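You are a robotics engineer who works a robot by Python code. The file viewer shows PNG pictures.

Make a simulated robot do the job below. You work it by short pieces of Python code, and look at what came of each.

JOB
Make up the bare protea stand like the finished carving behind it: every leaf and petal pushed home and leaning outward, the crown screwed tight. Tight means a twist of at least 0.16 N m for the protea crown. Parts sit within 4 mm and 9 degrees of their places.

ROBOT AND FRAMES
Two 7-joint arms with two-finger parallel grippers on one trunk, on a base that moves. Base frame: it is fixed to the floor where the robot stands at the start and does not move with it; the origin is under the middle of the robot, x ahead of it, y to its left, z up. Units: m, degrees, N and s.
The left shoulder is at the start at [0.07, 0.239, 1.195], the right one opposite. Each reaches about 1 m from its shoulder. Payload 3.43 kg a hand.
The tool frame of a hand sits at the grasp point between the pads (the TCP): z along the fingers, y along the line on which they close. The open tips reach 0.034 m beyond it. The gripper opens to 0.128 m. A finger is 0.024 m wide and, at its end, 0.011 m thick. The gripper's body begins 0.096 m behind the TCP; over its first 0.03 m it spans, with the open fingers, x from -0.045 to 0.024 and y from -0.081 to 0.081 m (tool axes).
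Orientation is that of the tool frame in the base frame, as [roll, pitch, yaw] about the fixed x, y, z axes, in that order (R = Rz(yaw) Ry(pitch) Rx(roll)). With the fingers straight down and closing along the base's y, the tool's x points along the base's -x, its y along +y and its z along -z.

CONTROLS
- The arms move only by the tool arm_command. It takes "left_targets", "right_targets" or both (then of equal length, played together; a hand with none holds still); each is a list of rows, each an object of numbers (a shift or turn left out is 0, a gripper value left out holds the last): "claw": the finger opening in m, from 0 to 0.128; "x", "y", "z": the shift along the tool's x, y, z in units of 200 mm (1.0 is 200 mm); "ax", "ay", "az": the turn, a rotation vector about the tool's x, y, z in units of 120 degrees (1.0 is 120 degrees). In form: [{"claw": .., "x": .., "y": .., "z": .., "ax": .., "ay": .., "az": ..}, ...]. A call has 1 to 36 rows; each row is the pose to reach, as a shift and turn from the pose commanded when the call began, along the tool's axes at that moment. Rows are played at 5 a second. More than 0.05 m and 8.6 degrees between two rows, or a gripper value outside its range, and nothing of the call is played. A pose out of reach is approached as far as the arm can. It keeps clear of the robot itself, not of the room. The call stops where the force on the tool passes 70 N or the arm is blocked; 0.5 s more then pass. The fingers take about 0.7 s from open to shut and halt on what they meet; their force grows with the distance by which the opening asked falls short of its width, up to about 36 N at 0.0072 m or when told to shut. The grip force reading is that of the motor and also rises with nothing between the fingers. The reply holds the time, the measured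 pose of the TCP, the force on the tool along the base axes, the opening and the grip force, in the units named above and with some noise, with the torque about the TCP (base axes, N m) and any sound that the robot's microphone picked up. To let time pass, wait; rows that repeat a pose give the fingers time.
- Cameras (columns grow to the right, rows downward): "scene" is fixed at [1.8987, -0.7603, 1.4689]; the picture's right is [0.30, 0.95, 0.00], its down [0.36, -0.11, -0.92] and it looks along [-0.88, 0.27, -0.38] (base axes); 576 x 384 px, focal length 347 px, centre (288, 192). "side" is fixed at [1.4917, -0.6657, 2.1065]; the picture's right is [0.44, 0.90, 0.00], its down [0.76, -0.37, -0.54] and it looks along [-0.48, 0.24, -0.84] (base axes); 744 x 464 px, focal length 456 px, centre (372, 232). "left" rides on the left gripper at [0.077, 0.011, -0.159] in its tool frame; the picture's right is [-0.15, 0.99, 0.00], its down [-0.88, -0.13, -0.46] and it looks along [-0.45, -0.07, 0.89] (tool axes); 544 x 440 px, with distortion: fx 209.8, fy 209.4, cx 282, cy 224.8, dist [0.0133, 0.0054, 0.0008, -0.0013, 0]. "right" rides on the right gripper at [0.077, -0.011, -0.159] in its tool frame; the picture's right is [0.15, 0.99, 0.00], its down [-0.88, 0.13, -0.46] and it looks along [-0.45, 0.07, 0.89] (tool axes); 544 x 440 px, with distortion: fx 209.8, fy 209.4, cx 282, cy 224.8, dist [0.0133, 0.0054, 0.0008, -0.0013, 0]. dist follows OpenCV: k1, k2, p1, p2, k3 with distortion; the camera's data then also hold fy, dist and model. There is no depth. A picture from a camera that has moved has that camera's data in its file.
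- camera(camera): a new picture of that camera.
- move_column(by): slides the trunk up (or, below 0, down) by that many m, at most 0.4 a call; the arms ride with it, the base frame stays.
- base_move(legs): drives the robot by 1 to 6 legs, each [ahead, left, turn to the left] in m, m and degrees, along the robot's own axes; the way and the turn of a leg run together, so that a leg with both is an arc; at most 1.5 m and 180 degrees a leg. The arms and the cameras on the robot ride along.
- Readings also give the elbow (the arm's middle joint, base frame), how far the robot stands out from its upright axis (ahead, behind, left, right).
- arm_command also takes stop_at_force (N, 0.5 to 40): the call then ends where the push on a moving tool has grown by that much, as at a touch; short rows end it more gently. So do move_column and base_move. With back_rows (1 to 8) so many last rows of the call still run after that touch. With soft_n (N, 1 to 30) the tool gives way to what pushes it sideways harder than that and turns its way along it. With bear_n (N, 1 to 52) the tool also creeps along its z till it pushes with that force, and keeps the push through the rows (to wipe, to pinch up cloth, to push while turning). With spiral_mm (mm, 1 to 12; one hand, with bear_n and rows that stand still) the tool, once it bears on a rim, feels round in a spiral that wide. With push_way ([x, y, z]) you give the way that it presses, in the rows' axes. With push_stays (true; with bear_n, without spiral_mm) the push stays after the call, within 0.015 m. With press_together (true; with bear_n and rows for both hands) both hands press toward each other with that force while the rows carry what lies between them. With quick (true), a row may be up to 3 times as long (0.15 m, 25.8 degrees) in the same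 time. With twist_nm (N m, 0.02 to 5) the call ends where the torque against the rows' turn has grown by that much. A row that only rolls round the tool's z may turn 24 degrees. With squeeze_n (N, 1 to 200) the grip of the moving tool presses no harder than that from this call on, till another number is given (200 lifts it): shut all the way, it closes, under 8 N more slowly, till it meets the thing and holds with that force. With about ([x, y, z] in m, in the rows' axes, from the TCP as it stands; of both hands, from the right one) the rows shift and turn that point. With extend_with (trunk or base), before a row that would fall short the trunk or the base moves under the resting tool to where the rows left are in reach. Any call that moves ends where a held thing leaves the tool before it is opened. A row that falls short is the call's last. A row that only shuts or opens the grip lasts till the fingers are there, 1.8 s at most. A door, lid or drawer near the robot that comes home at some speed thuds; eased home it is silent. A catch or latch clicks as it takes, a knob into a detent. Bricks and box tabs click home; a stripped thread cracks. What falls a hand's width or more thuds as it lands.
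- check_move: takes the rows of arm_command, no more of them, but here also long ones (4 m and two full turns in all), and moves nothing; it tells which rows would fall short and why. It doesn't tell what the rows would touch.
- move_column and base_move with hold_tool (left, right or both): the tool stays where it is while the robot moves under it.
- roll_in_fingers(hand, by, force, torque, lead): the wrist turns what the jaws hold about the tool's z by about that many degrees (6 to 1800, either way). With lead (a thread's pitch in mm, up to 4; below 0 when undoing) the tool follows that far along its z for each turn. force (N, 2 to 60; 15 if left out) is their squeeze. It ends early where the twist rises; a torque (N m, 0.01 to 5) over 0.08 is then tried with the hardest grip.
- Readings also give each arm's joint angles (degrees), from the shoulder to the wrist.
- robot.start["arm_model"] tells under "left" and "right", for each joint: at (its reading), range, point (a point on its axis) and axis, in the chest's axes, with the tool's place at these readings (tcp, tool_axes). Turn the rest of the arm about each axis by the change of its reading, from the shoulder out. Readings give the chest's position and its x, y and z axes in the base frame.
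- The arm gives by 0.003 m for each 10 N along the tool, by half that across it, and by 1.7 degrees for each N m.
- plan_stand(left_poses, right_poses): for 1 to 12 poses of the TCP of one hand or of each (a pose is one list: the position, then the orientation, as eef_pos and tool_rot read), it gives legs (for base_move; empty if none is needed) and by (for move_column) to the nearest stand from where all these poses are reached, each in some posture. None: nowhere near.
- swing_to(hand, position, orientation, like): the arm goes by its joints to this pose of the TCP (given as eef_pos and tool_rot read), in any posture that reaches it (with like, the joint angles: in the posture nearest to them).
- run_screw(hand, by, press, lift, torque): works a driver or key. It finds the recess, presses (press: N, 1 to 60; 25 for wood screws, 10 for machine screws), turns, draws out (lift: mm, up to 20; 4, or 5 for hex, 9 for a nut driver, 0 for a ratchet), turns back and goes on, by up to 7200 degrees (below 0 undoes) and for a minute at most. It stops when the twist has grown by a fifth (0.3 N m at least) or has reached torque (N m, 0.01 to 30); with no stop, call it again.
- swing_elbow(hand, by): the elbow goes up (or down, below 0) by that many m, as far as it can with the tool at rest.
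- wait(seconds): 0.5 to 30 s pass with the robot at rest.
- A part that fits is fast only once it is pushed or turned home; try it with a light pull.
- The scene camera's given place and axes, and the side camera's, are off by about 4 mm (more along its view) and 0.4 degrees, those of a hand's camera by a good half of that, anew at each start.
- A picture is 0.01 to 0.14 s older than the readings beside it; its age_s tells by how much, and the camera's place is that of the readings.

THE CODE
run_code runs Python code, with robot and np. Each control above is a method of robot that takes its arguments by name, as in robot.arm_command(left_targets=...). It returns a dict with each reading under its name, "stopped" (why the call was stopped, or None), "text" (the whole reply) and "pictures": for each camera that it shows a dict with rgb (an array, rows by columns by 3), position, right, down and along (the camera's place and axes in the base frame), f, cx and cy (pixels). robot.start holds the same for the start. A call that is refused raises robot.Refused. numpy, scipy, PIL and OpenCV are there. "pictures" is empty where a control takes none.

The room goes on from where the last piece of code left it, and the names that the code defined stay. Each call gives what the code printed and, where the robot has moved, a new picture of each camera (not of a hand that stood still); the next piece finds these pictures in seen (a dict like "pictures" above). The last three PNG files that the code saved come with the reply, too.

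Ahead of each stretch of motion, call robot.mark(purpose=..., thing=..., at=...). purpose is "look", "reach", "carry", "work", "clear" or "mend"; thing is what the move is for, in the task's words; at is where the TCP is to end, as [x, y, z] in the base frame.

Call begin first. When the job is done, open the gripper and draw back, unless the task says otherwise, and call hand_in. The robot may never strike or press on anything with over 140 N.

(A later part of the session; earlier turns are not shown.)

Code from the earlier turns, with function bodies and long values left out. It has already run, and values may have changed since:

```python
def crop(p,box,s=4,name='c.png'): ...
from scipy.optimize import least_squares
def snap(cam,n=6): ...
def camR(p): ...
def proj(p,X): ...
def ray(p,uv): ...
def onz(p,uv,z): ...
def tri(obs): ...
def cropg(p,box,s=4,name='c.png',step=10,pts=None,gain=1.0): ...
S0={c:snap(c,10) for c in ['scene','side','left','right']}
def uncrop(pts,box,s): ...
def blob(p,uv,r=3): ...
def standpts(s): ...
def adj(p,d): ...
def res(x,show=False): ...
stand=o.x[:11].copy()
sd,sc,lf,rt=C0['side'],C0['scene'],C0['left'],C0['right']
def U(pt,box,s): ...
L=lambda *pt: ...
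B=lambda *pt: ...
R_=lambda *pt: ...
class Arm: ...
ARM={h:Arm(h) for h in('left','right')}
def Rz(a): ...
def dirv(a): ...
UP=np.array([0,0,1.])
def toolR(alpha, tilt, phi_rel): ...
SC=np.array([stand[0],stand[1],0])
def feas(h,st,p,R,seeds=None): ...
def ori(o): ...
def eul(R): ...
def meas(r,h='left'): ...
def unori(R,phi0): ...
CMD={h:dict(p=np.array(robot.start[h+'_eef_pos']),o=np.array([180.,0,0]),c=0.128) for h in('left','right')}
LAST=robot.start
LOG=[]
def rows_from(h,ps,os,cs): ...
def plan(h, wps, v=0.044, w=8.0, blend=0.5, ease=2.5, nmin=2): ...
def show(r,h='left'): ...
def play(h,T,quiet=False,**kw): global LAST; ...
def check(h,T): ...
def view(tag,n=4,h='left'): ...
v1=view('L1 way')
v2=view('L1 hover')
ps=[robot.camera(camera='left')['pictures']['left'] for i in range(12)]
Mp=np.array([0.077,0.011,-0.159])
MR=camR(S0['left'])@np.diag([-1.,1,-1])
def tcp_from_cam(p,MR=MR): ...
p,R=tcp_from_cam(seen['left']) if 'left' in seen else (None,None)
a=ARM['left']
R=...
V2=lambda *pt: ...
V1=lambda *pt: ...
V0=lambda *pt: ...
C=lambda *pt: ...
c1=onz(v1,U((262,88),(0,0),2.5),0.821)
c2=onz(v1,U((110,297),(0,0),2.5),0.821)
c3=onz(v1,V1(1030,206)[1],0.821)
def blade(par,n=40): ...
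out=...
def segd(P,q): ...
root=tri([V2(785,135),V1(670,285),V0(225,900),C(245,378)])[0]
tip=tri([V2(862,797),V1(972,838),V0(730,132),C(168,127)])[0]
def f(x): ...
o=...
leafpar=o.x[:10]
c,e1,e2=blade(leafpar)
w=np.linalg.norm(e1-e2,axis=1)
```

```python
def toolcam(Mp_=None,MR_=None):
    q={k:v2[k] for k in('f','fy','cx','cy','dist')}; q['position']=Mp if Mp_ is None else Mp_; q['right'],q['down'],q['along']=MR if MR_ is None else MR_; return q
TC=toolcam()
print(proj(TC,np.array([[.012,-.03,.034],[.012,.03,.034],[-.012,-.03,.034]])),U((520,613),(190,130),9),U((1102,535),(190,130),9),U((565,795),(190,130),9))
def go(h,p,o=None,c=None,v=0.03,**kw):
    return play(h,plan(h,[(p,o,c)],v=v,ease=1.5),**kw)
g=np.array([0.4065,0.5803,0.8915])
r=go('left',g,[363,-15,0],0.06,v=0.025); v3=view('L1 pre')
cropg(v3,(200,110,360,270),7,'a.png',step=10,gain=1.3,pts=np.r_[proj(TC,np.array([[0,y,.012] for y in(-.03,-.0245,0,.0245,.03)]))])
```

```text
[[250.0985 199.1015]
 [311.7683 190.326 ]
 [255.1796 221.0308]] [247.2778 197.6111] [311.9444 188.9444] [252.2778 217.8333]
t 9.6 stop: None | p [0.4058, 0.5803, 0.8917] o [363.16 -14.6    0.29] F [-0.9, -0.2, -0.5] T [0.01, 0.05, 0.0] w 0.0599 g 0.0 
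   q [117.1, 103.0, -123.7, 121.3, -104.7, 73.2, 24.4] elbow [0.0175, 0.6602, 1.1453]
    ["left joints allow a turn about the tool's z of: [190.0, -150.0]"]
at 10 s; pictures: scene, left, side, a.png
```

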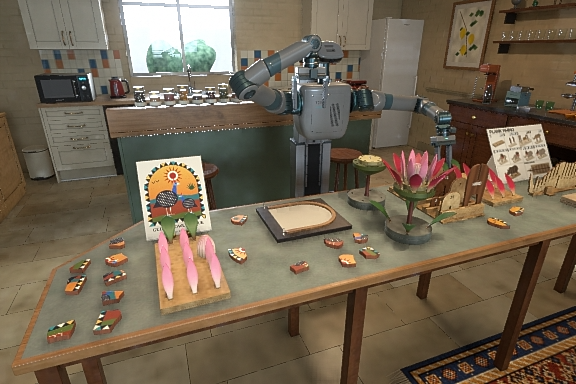

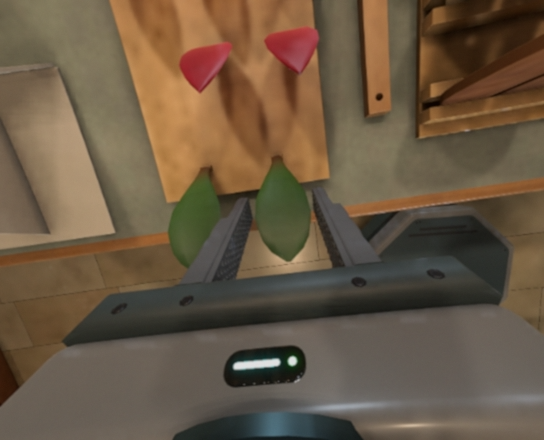

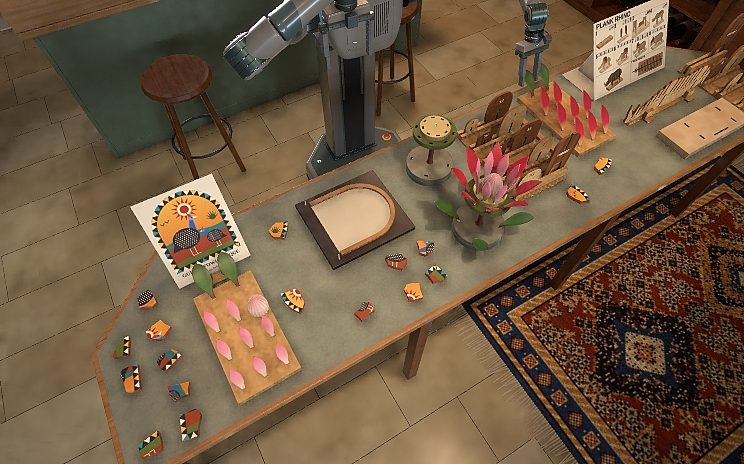

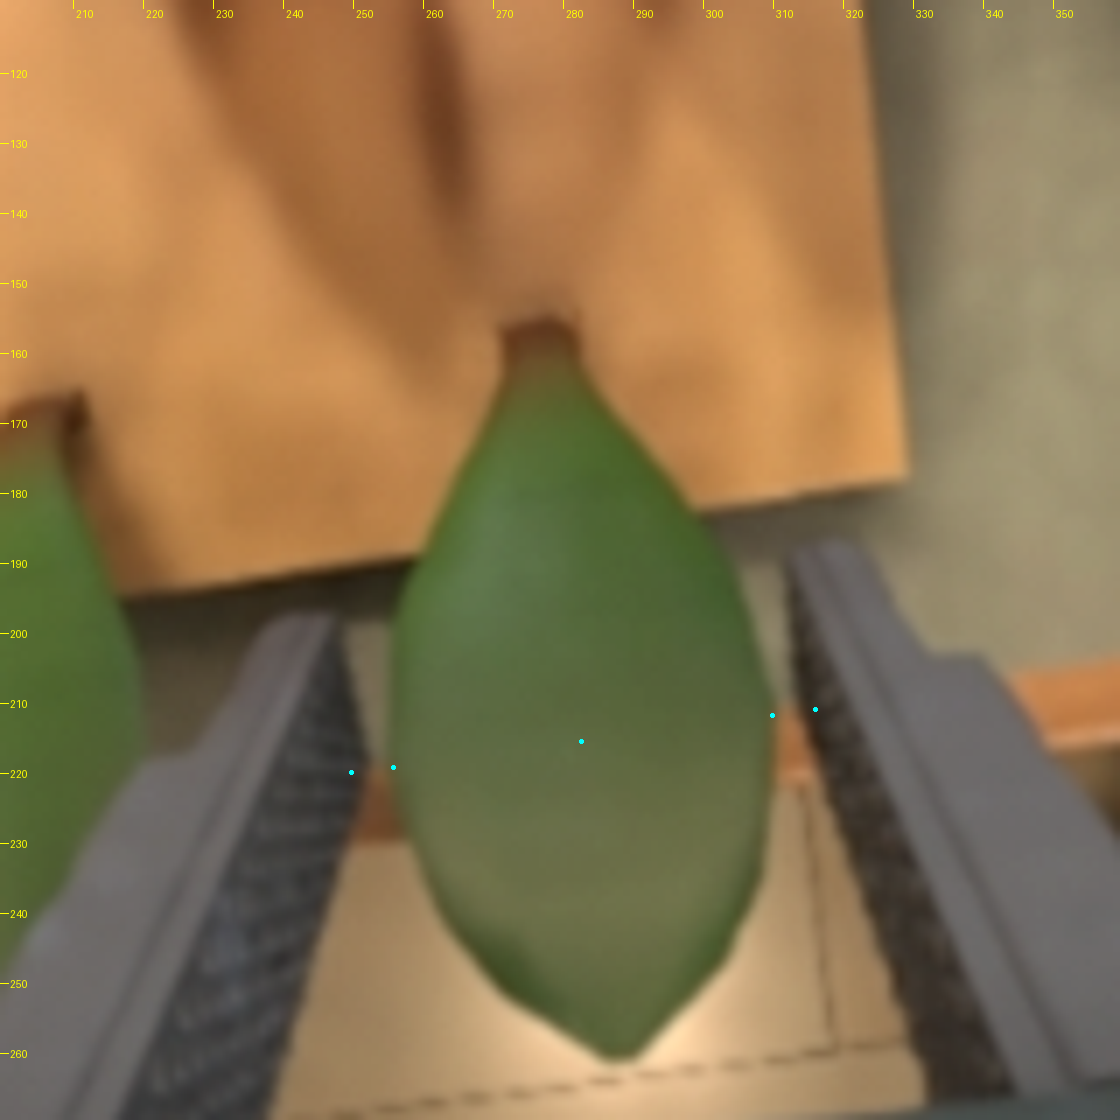

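```python
def rowsT(ps,o,cs): return np.array([np.r_[p,o,c] for p,c in zip(ps,cs)])
g=np.array([0.4065,0.5793,0.8915]); o_=[363,-15,0]
r=play('left',rowsT([g]*3,o_,[0.054,0.0,0.0])); v4=view('L1 shut')
cropg(v4,(200,110,360,270),7,'a.png',step=10,gain=1.3)
```

```text
t 10.5 stop: None | p [0.4052, 0.5792, 0.8916] o [363.34 -15.1   -0.29] F [0.8, 2.1, 1.7] T [0.12, -0.1, 0.06] w 0.0475 g 35.4 
   q [116.9, 103.0, -123.7, 121.9, -105.7, 73.2, 25.5] elbow [0.0175, 0.6602, 1.1453]
    ["left joints allow a turn about the tool's z of: [190.0, -150.0]"]
at 11 s; pictures: scene, left, side, a.png
```

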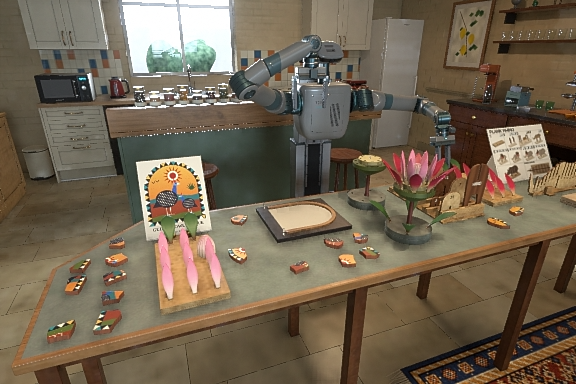

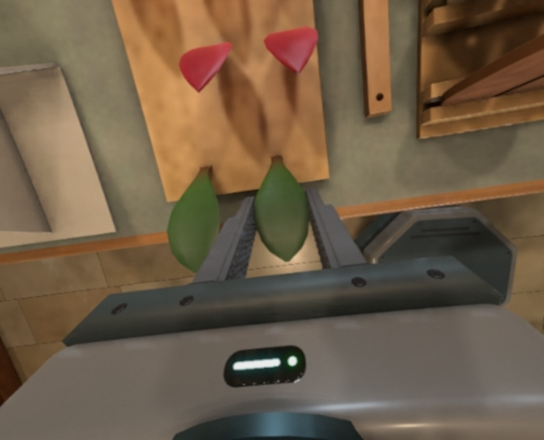

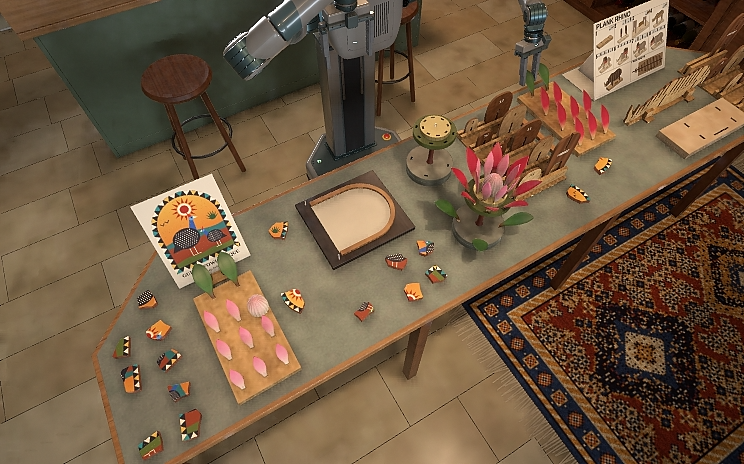

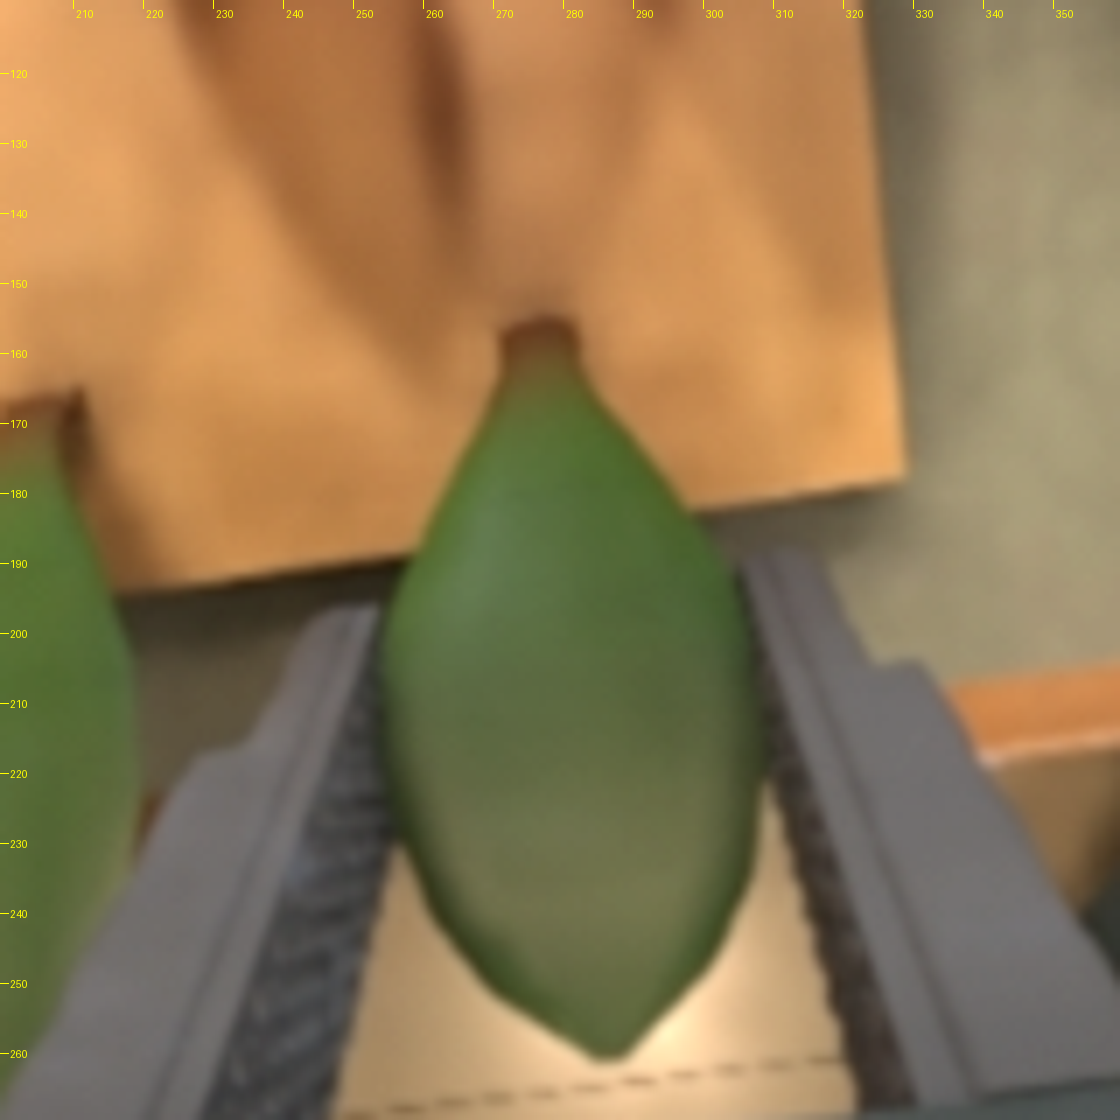

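```python
robot.mark(purpose='carry',thing='leaf',at=[0.50,0.097,0.905])
g=np.array([0.4065,0.5793,0.8915])
r=play('left',rowsT([g+[0,-0.0004,d] for d in(0.004,0.009,0.014,0.019,0.024,0.028)],o_,[0]*6),stop_at_force=7); v5=view('L1 up')
cropg(v5,(200,110,360,270),7,'a.png',step=10,gain=1.3)
cropg(v5,(255,135,300,180),22,'b.png',step=5,gain=1.5)
cropg(snap('side',4),(510,40,570,110),14,'c.png',step=10)
```

```text
t 12.2 stop: None | p [0.4031, 0.5788, 0.9221] o [363.21 -14.8   -0.1 ] F [-0.8, 0.3, -0.1] T [0.01, -0.01, 0.01] w 0.0475 g 36.1 
   q [117.4, 103.3, -118.9, 122.6, -102.6, 77.9, 24.6] elbow [0.0165, 0.666, 1.1466]
    ["left joints allow a turn about the tool's z of: [190.0, -150.0]"]
at 12 s; pictures: scene, left, side, a.png, b.png, c.png
```

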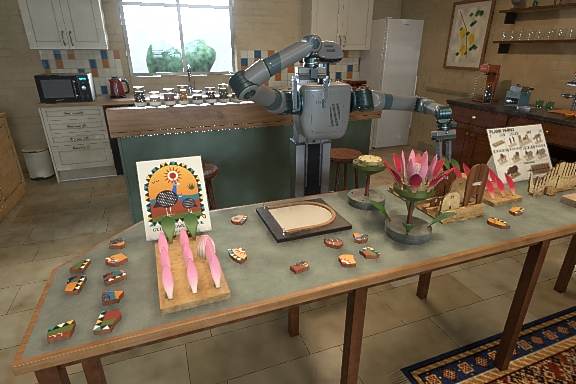

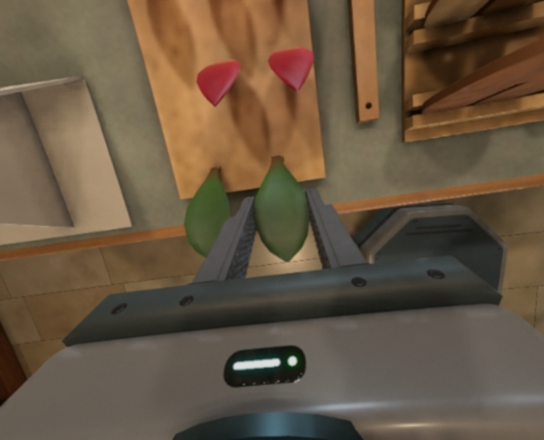

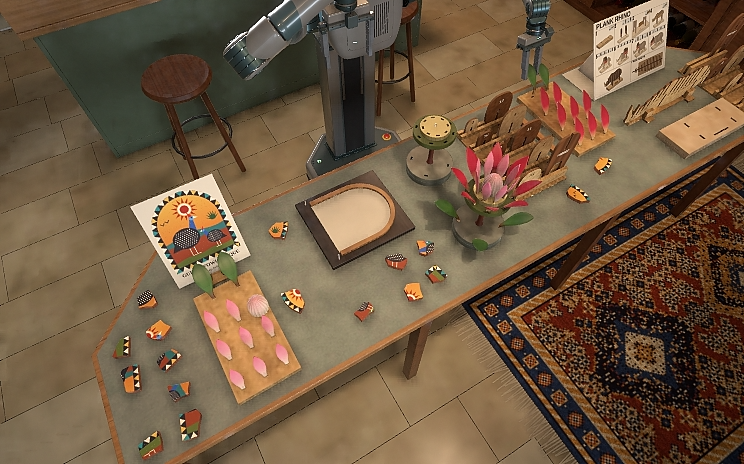

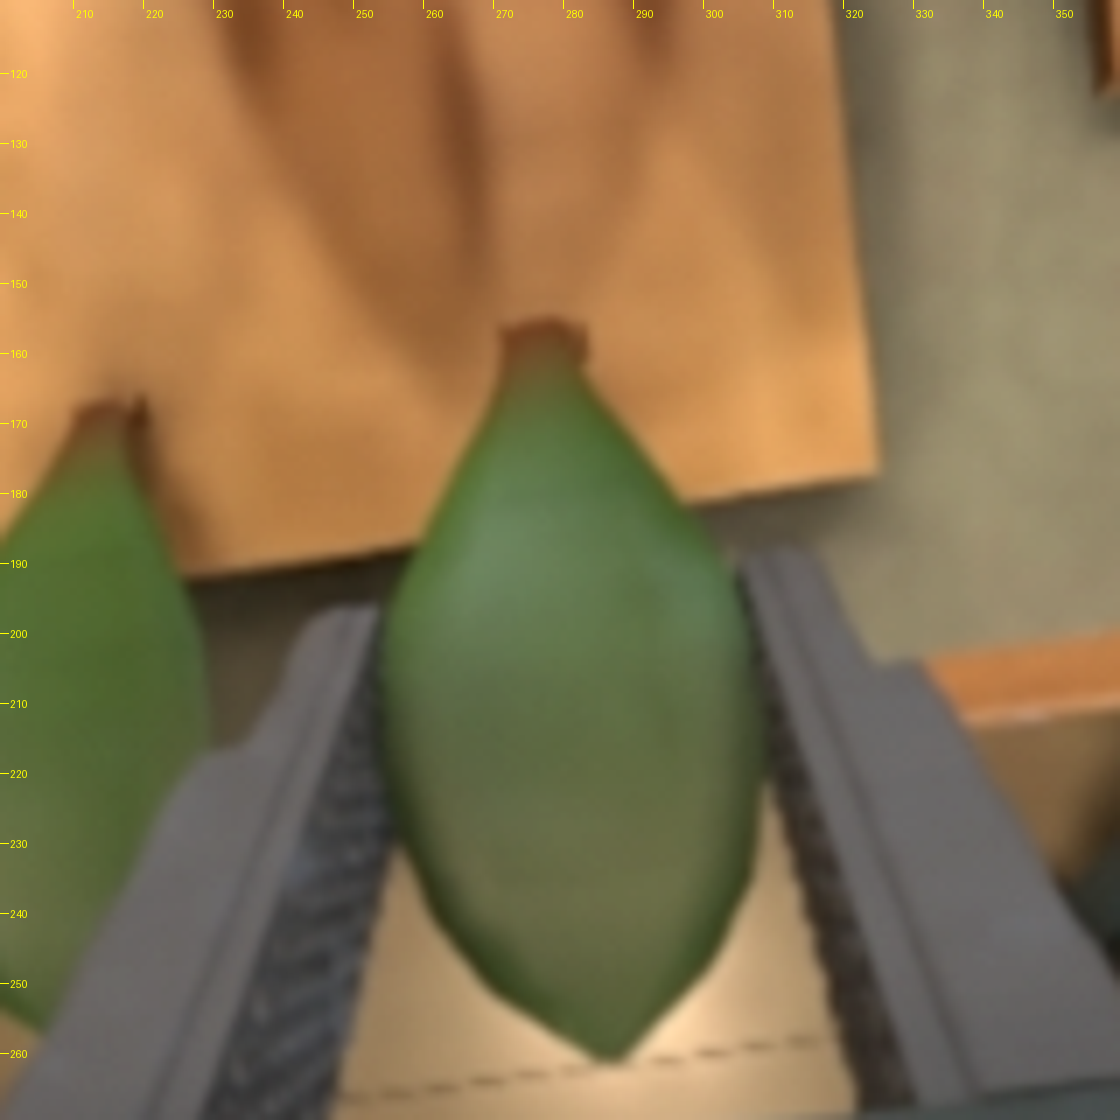

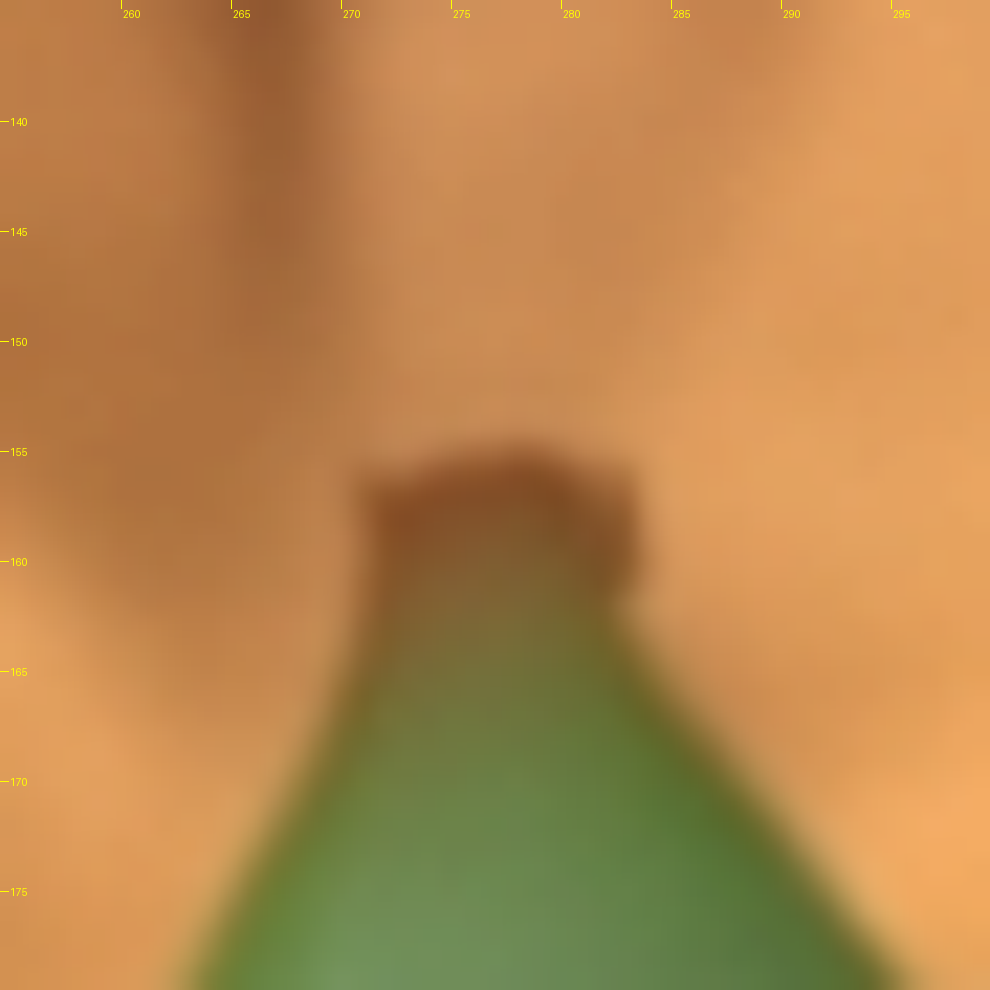

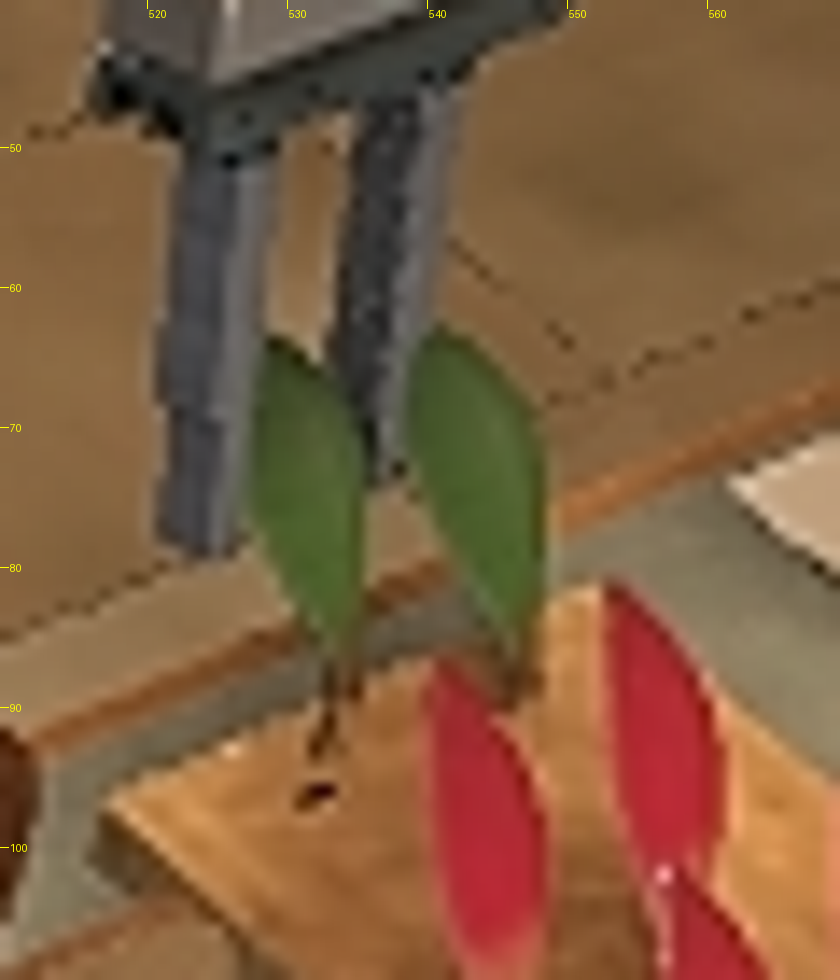

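```python
for q in (v2,v3,v4,v5):
    p,R=tcp_from_cam(q); print(q['tag'],p,unori(R,360).round(2),q['tcp'][0],unori(q['tcp'][1],360).round(2))
for r in LOG:
    t,R,_,_=ARM['left'].fk(np.array(r['left_joint angles'])); A=np.array(r['chest axes']).T; print(r['chest position'],r['chest position']+A@t,unori(A@R,360).round(2))
cropg(v3,(0,0,544,260),2.5,'a.png',step=20,gain=1.2)
cropg(v5,(0,0,544,260),2.5,'b.png',step=20,gain=1.2)
for q in (v2,v3,v4,v5): print(blob(q,{'L1 hover':(355,98),'L1 pre':(379,97),'L1 shut':(379,97),'L1 up':(368,105)}[q['tag']],4))
```

```text
L1 hover [0.3806 0.5782 0.9655] [363.24 -14.72   0.22] [0.3816 0.5792 0.9655] [363.05 -14.9    0.39]
L1 pre [0.4045 0.579  0.8926] [363.15 -14.67   0.27] [0.4058 0.5803 0.8917] [363.16 -14.6    0.29]
L1 shut [0.4041 0.5787 0.8923] [363.4  -15.03  -0.35] [0.4052 0.5792 0.8916] [363.34 -15.1   -0.29]
L1 up [0.4036 0.5778 0.9225] [363.39 -14.83  -0.05] [0.4031 0.5788 0.9221] [363.21 -14.8   -0.1 ]
[0.002, 0.0013, 1.1947] [0.4033 0.4688 1.0727] [329.93 -12.08  -0.26]
[0.0027, 0.0014, 1.1922] [0.3778 0.579  0.9668] [363.1  -15.08   0.27]
[0.0031, 0.001, 1.193] [0.402  0.58   0.8941] [363.1 -15.    0.3]
[0.0031, 0.0011, 1.193] [0.4018 0.5795 0.894 ] [363.44 -15.27  -0.28]
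[0.003, 0.0009, 1.193] [0.4004 0.5788 0.9237] [363.25 -15.04  -0.1 ]
[355.3796  98.4441]
[378.8987  96.6397]
[379.2994  96.7548]
[368.2315 105.3752]
at 12 s; pictures: a.png, b.png
```

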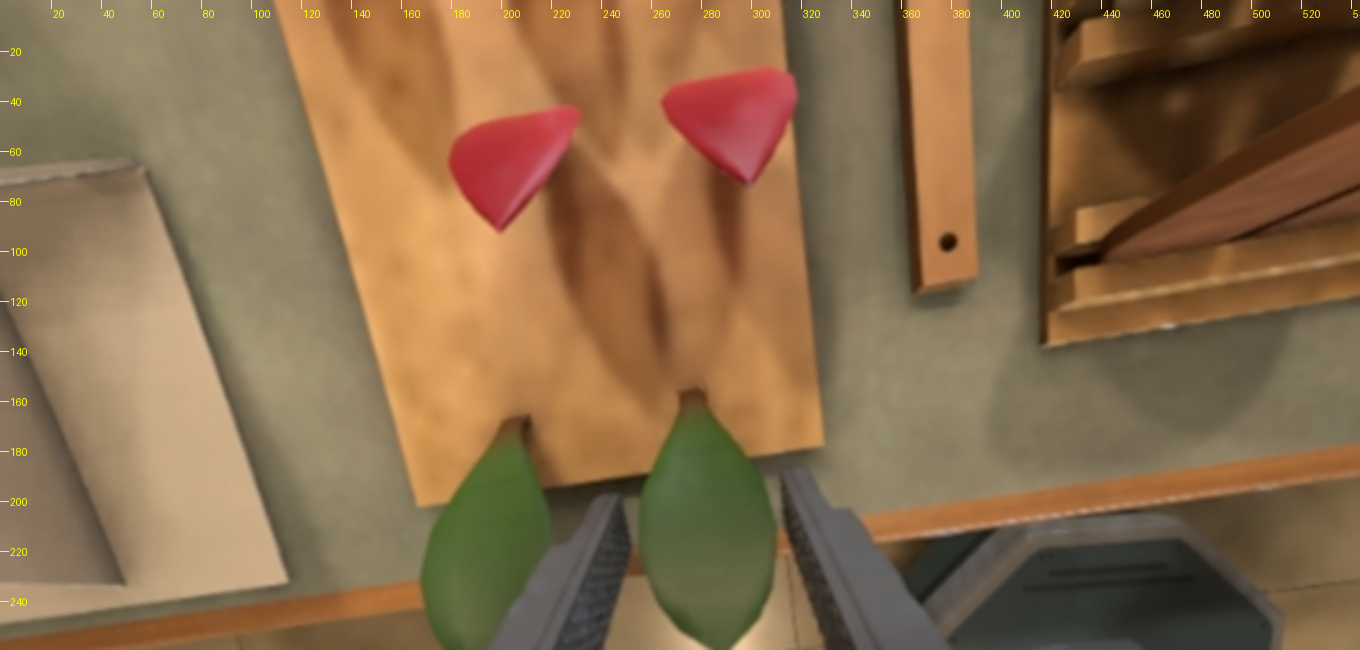

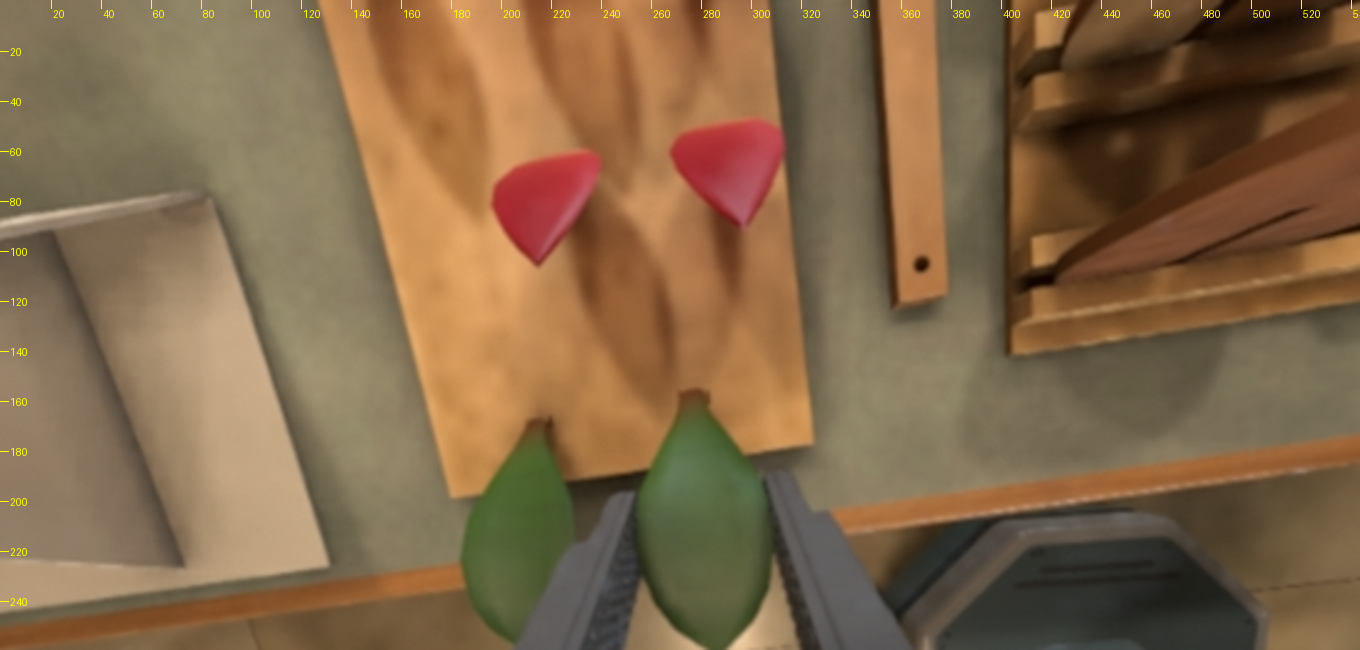

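```python
def pol(a,r,z): return SC+r*dirv(a)+[0,0,z]
a=stand[10]+90; ph=a+180-0.7
T=plan('left',[([0.39,0.53,1.03],[358,-15,0],0),([0.39,0.30,1.08],[338,-15,0],0),(pol(a,.175,1.04),[ph,-15,0],0),(pol(a,.16,.98),None,0),(pol(a,.138,.945),None,0)],v=0.04)
print(len(T),check('left',T))
r=play('left',T); v6=view('L1 at stand')
sp=standpts(stand)
cropg(v6,(130,0,430,280),4,'a.png',step=20,gain=1.3,pts=proj(v6,np.r_[sp['i'],sp['o'],sp['l']]))
cropg(v6,(255,130,300,180),20,'b.png',step=5,gain=1.5)
cropg(snap('side',4),(400,90,480,190),11,'c.png',step=10)
```

```text
19 left hand would fall short: row 9, 10, 11, 12 (row 9: joint 4 at its end (1 is at the shoulder); short by 0.01 m and 1.0 degrees; another posture of the arm reaches the last pose; with extend_with the robot looks for a place from which the rows are in reach)
t 14.5 stop: None | p [0.3893, 0.3591, 1.0657] o [343.36 -14.7    0.29] F [-0.8, -0.5, 0.0] T [0.02, 0.02, -0.02] w 0.0475 g 35.6 
   q [122.7, 81.7, -102.7, 144.2, -81.8, 87.3, 46.1] elbow [0.1505, 0.6601, 1.2416]
    ['left hand out of reach, approached as far as the arm can: row 9 (row 9: joint 4 at its end (1 is at the shoulder); short by 0.01 m and 1.0 degrees)', "left joints allow a turn about the tool's z of: [210.0, -120.0]"]
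at 14 s; pictures: scene, left, side, a.png, b.png, c.png
```

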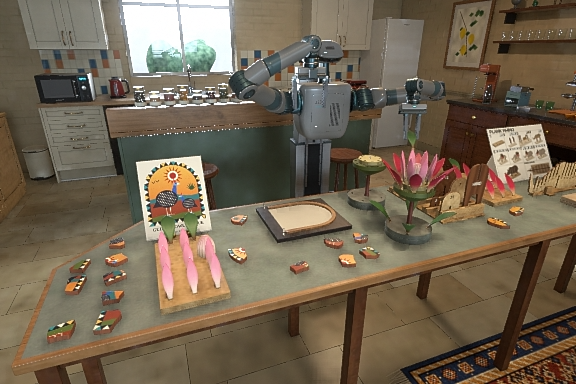

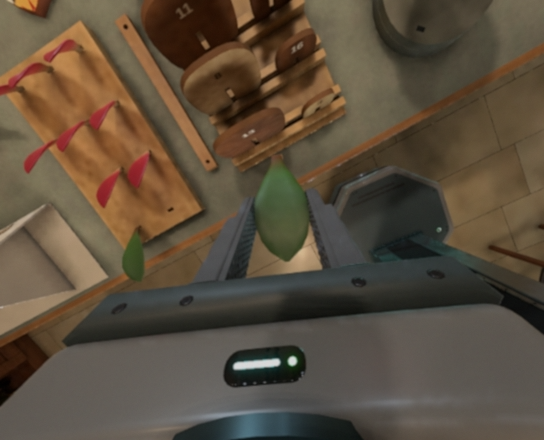

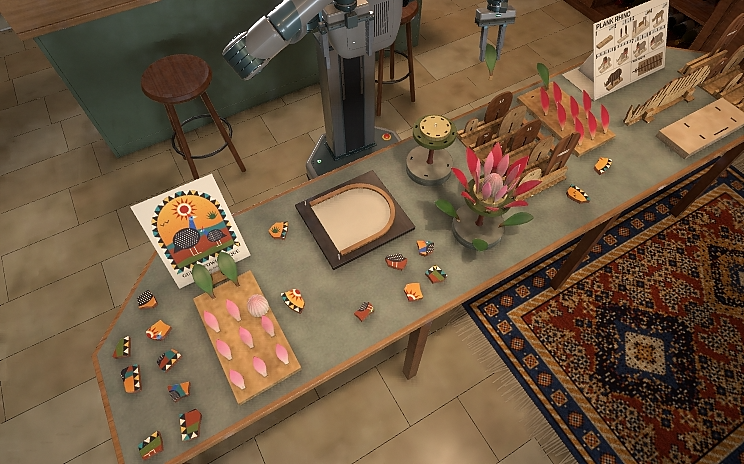

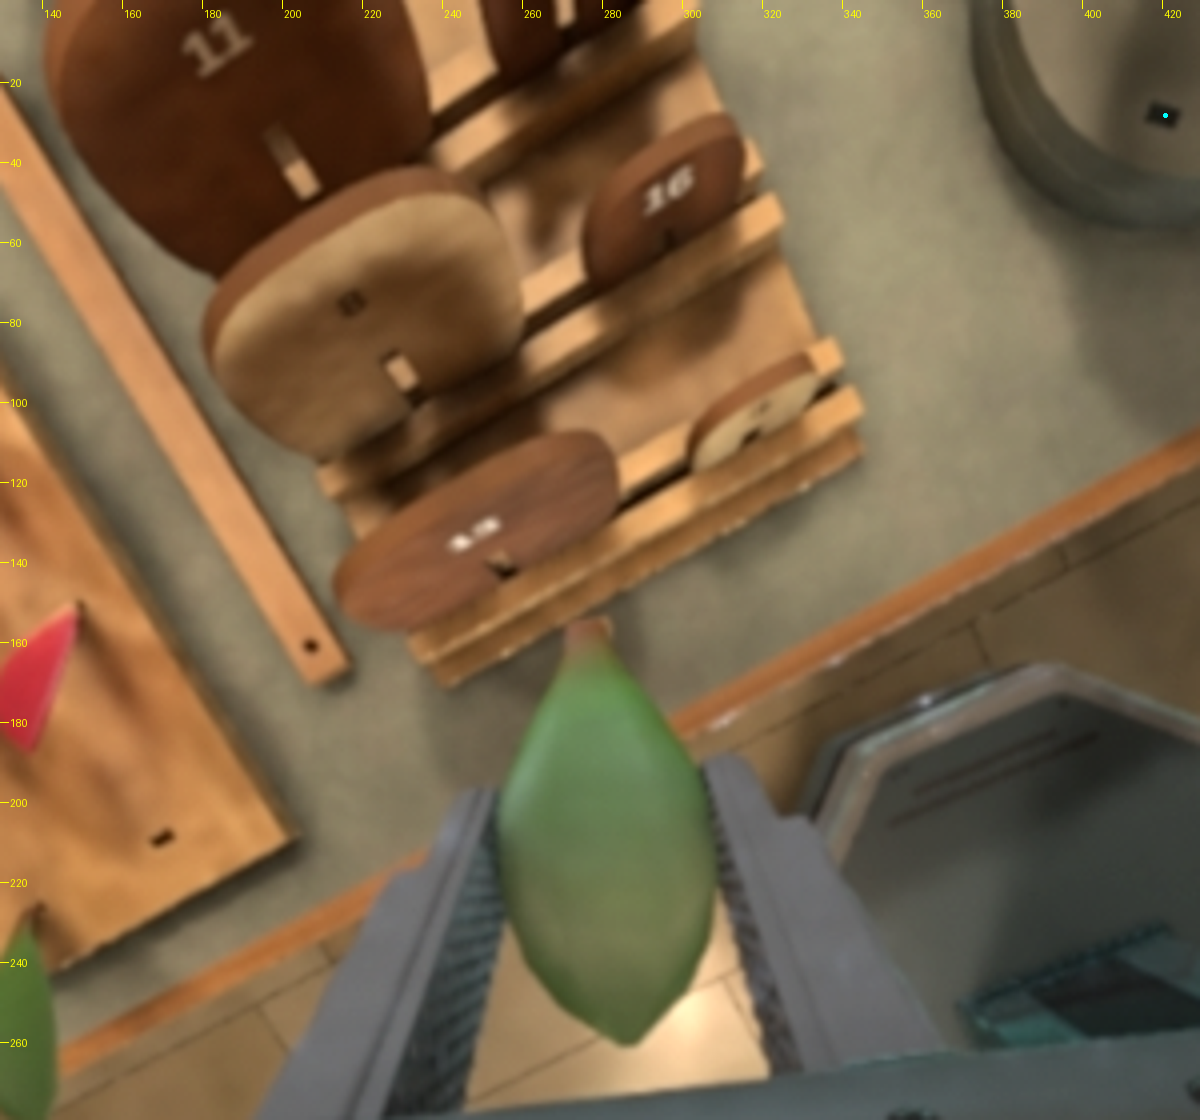

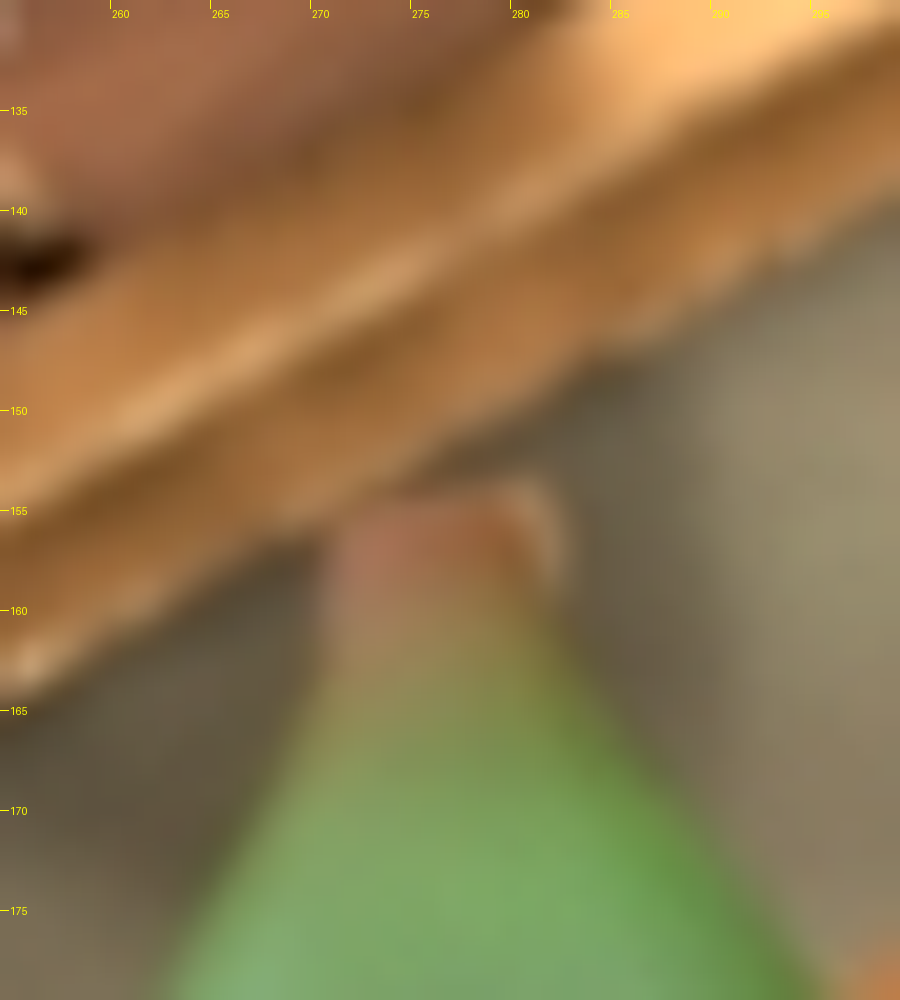

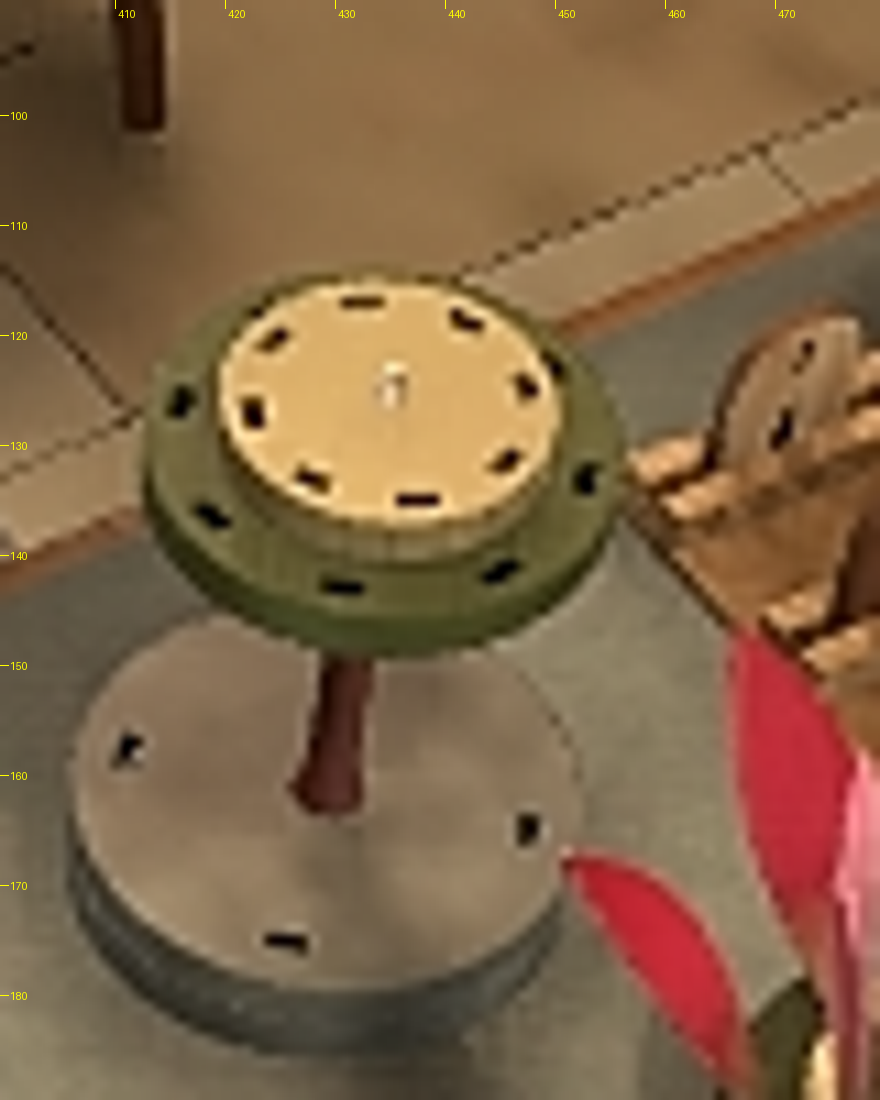

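```python
def resync(h,r,c=None):
    p,R=meas(r,h); CMD[h]=dict(p=p,o=unori(R,CMD[h]['o'][0]),c=CMD[h]['c'] if c is None else c)
def play(h,T,quiet=False,gate=True,**kw):
    global LAST
    if gate:
        t=check(h,T)
        if 'every row is in reach' not in t: raise RuntimeError(t)
    for i in range(0,len(T),36):
        t=T[i:i+36]; r=robot.arm_command(**{h+'_targets':rows_from(h,t[:,:3],t[:,3:6],t[:,6])},**kw); LAST=r; LOG.append(r)
        if r['stopped'] or 'out of reach' in r['text']:
            p,R=meas(r,h); k=np.argmin(np.linalg.norm(t[:,:3]-p,axis=1)); CMD[h]=dict(p=p,o=unori(R,t[k,3]),c=t[k,6]); break
        CMD[h]=dict(p=t[-1,:3].copy(),o=t[-1,3:6].copy(),c=t[-1,6])
    if not quiet: show(r,h)
    return r
resync('left',LAST); print(CMD['left'])
T=plan('left',[([0.44,0.27,1.06],[334,-15,0],0),(pol(a,.175,1.02),[ph,-15,0],0),(pol(a,.155,.975),None,0),(pol(a,.138,.945),None,0)],v=0.04)
r=play('left',T); v7=view('L1 at stand'); print(CMD['left'])
cropg(v7,(130,0,430,280),4,'a.png',step=20,gain=1.3,pts=proj(v7,np.r_[sp['i'],sp['o'],sp['l']]))
cropg(v7,(255,130,300,180),20,'b.png',step=5,gain=1.5)
cropg(snap('side',4),(400,90,480,190),11,'c.png',step=10)
```

```text
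{'p': array([0.3893, 0.3591, 1.0657]), 'o': array([343.3613, -14.7001,   0.2934]), 'c': np.float64(0.0)}
t 17.8 stop: None | p [0.4891, 0.1094, 0.9454] o [317.03 -14.9   -0.2 ] F [0.0, 0.1, -0.5] T [-0.04, 0.03, -0.01] w 0.0475 g 35.9 
   q [102.9, 37.6, -110.0, 131.9, -103.3, 65.1, 54.2] elbow [0.4196, 0.4768, 1.2672]
    ["left joints allow a turn about the tool's z of: [230.0, -120.0]"]
{'p': array([0.4891, 0.1056, 0.945 ]), 'o': array([317.1592, -15.    ,   0.    ]), 'c': np.float64(0.0)}
at 18 s; pictures: scene, left, side, a.png, b.png, c.png
```

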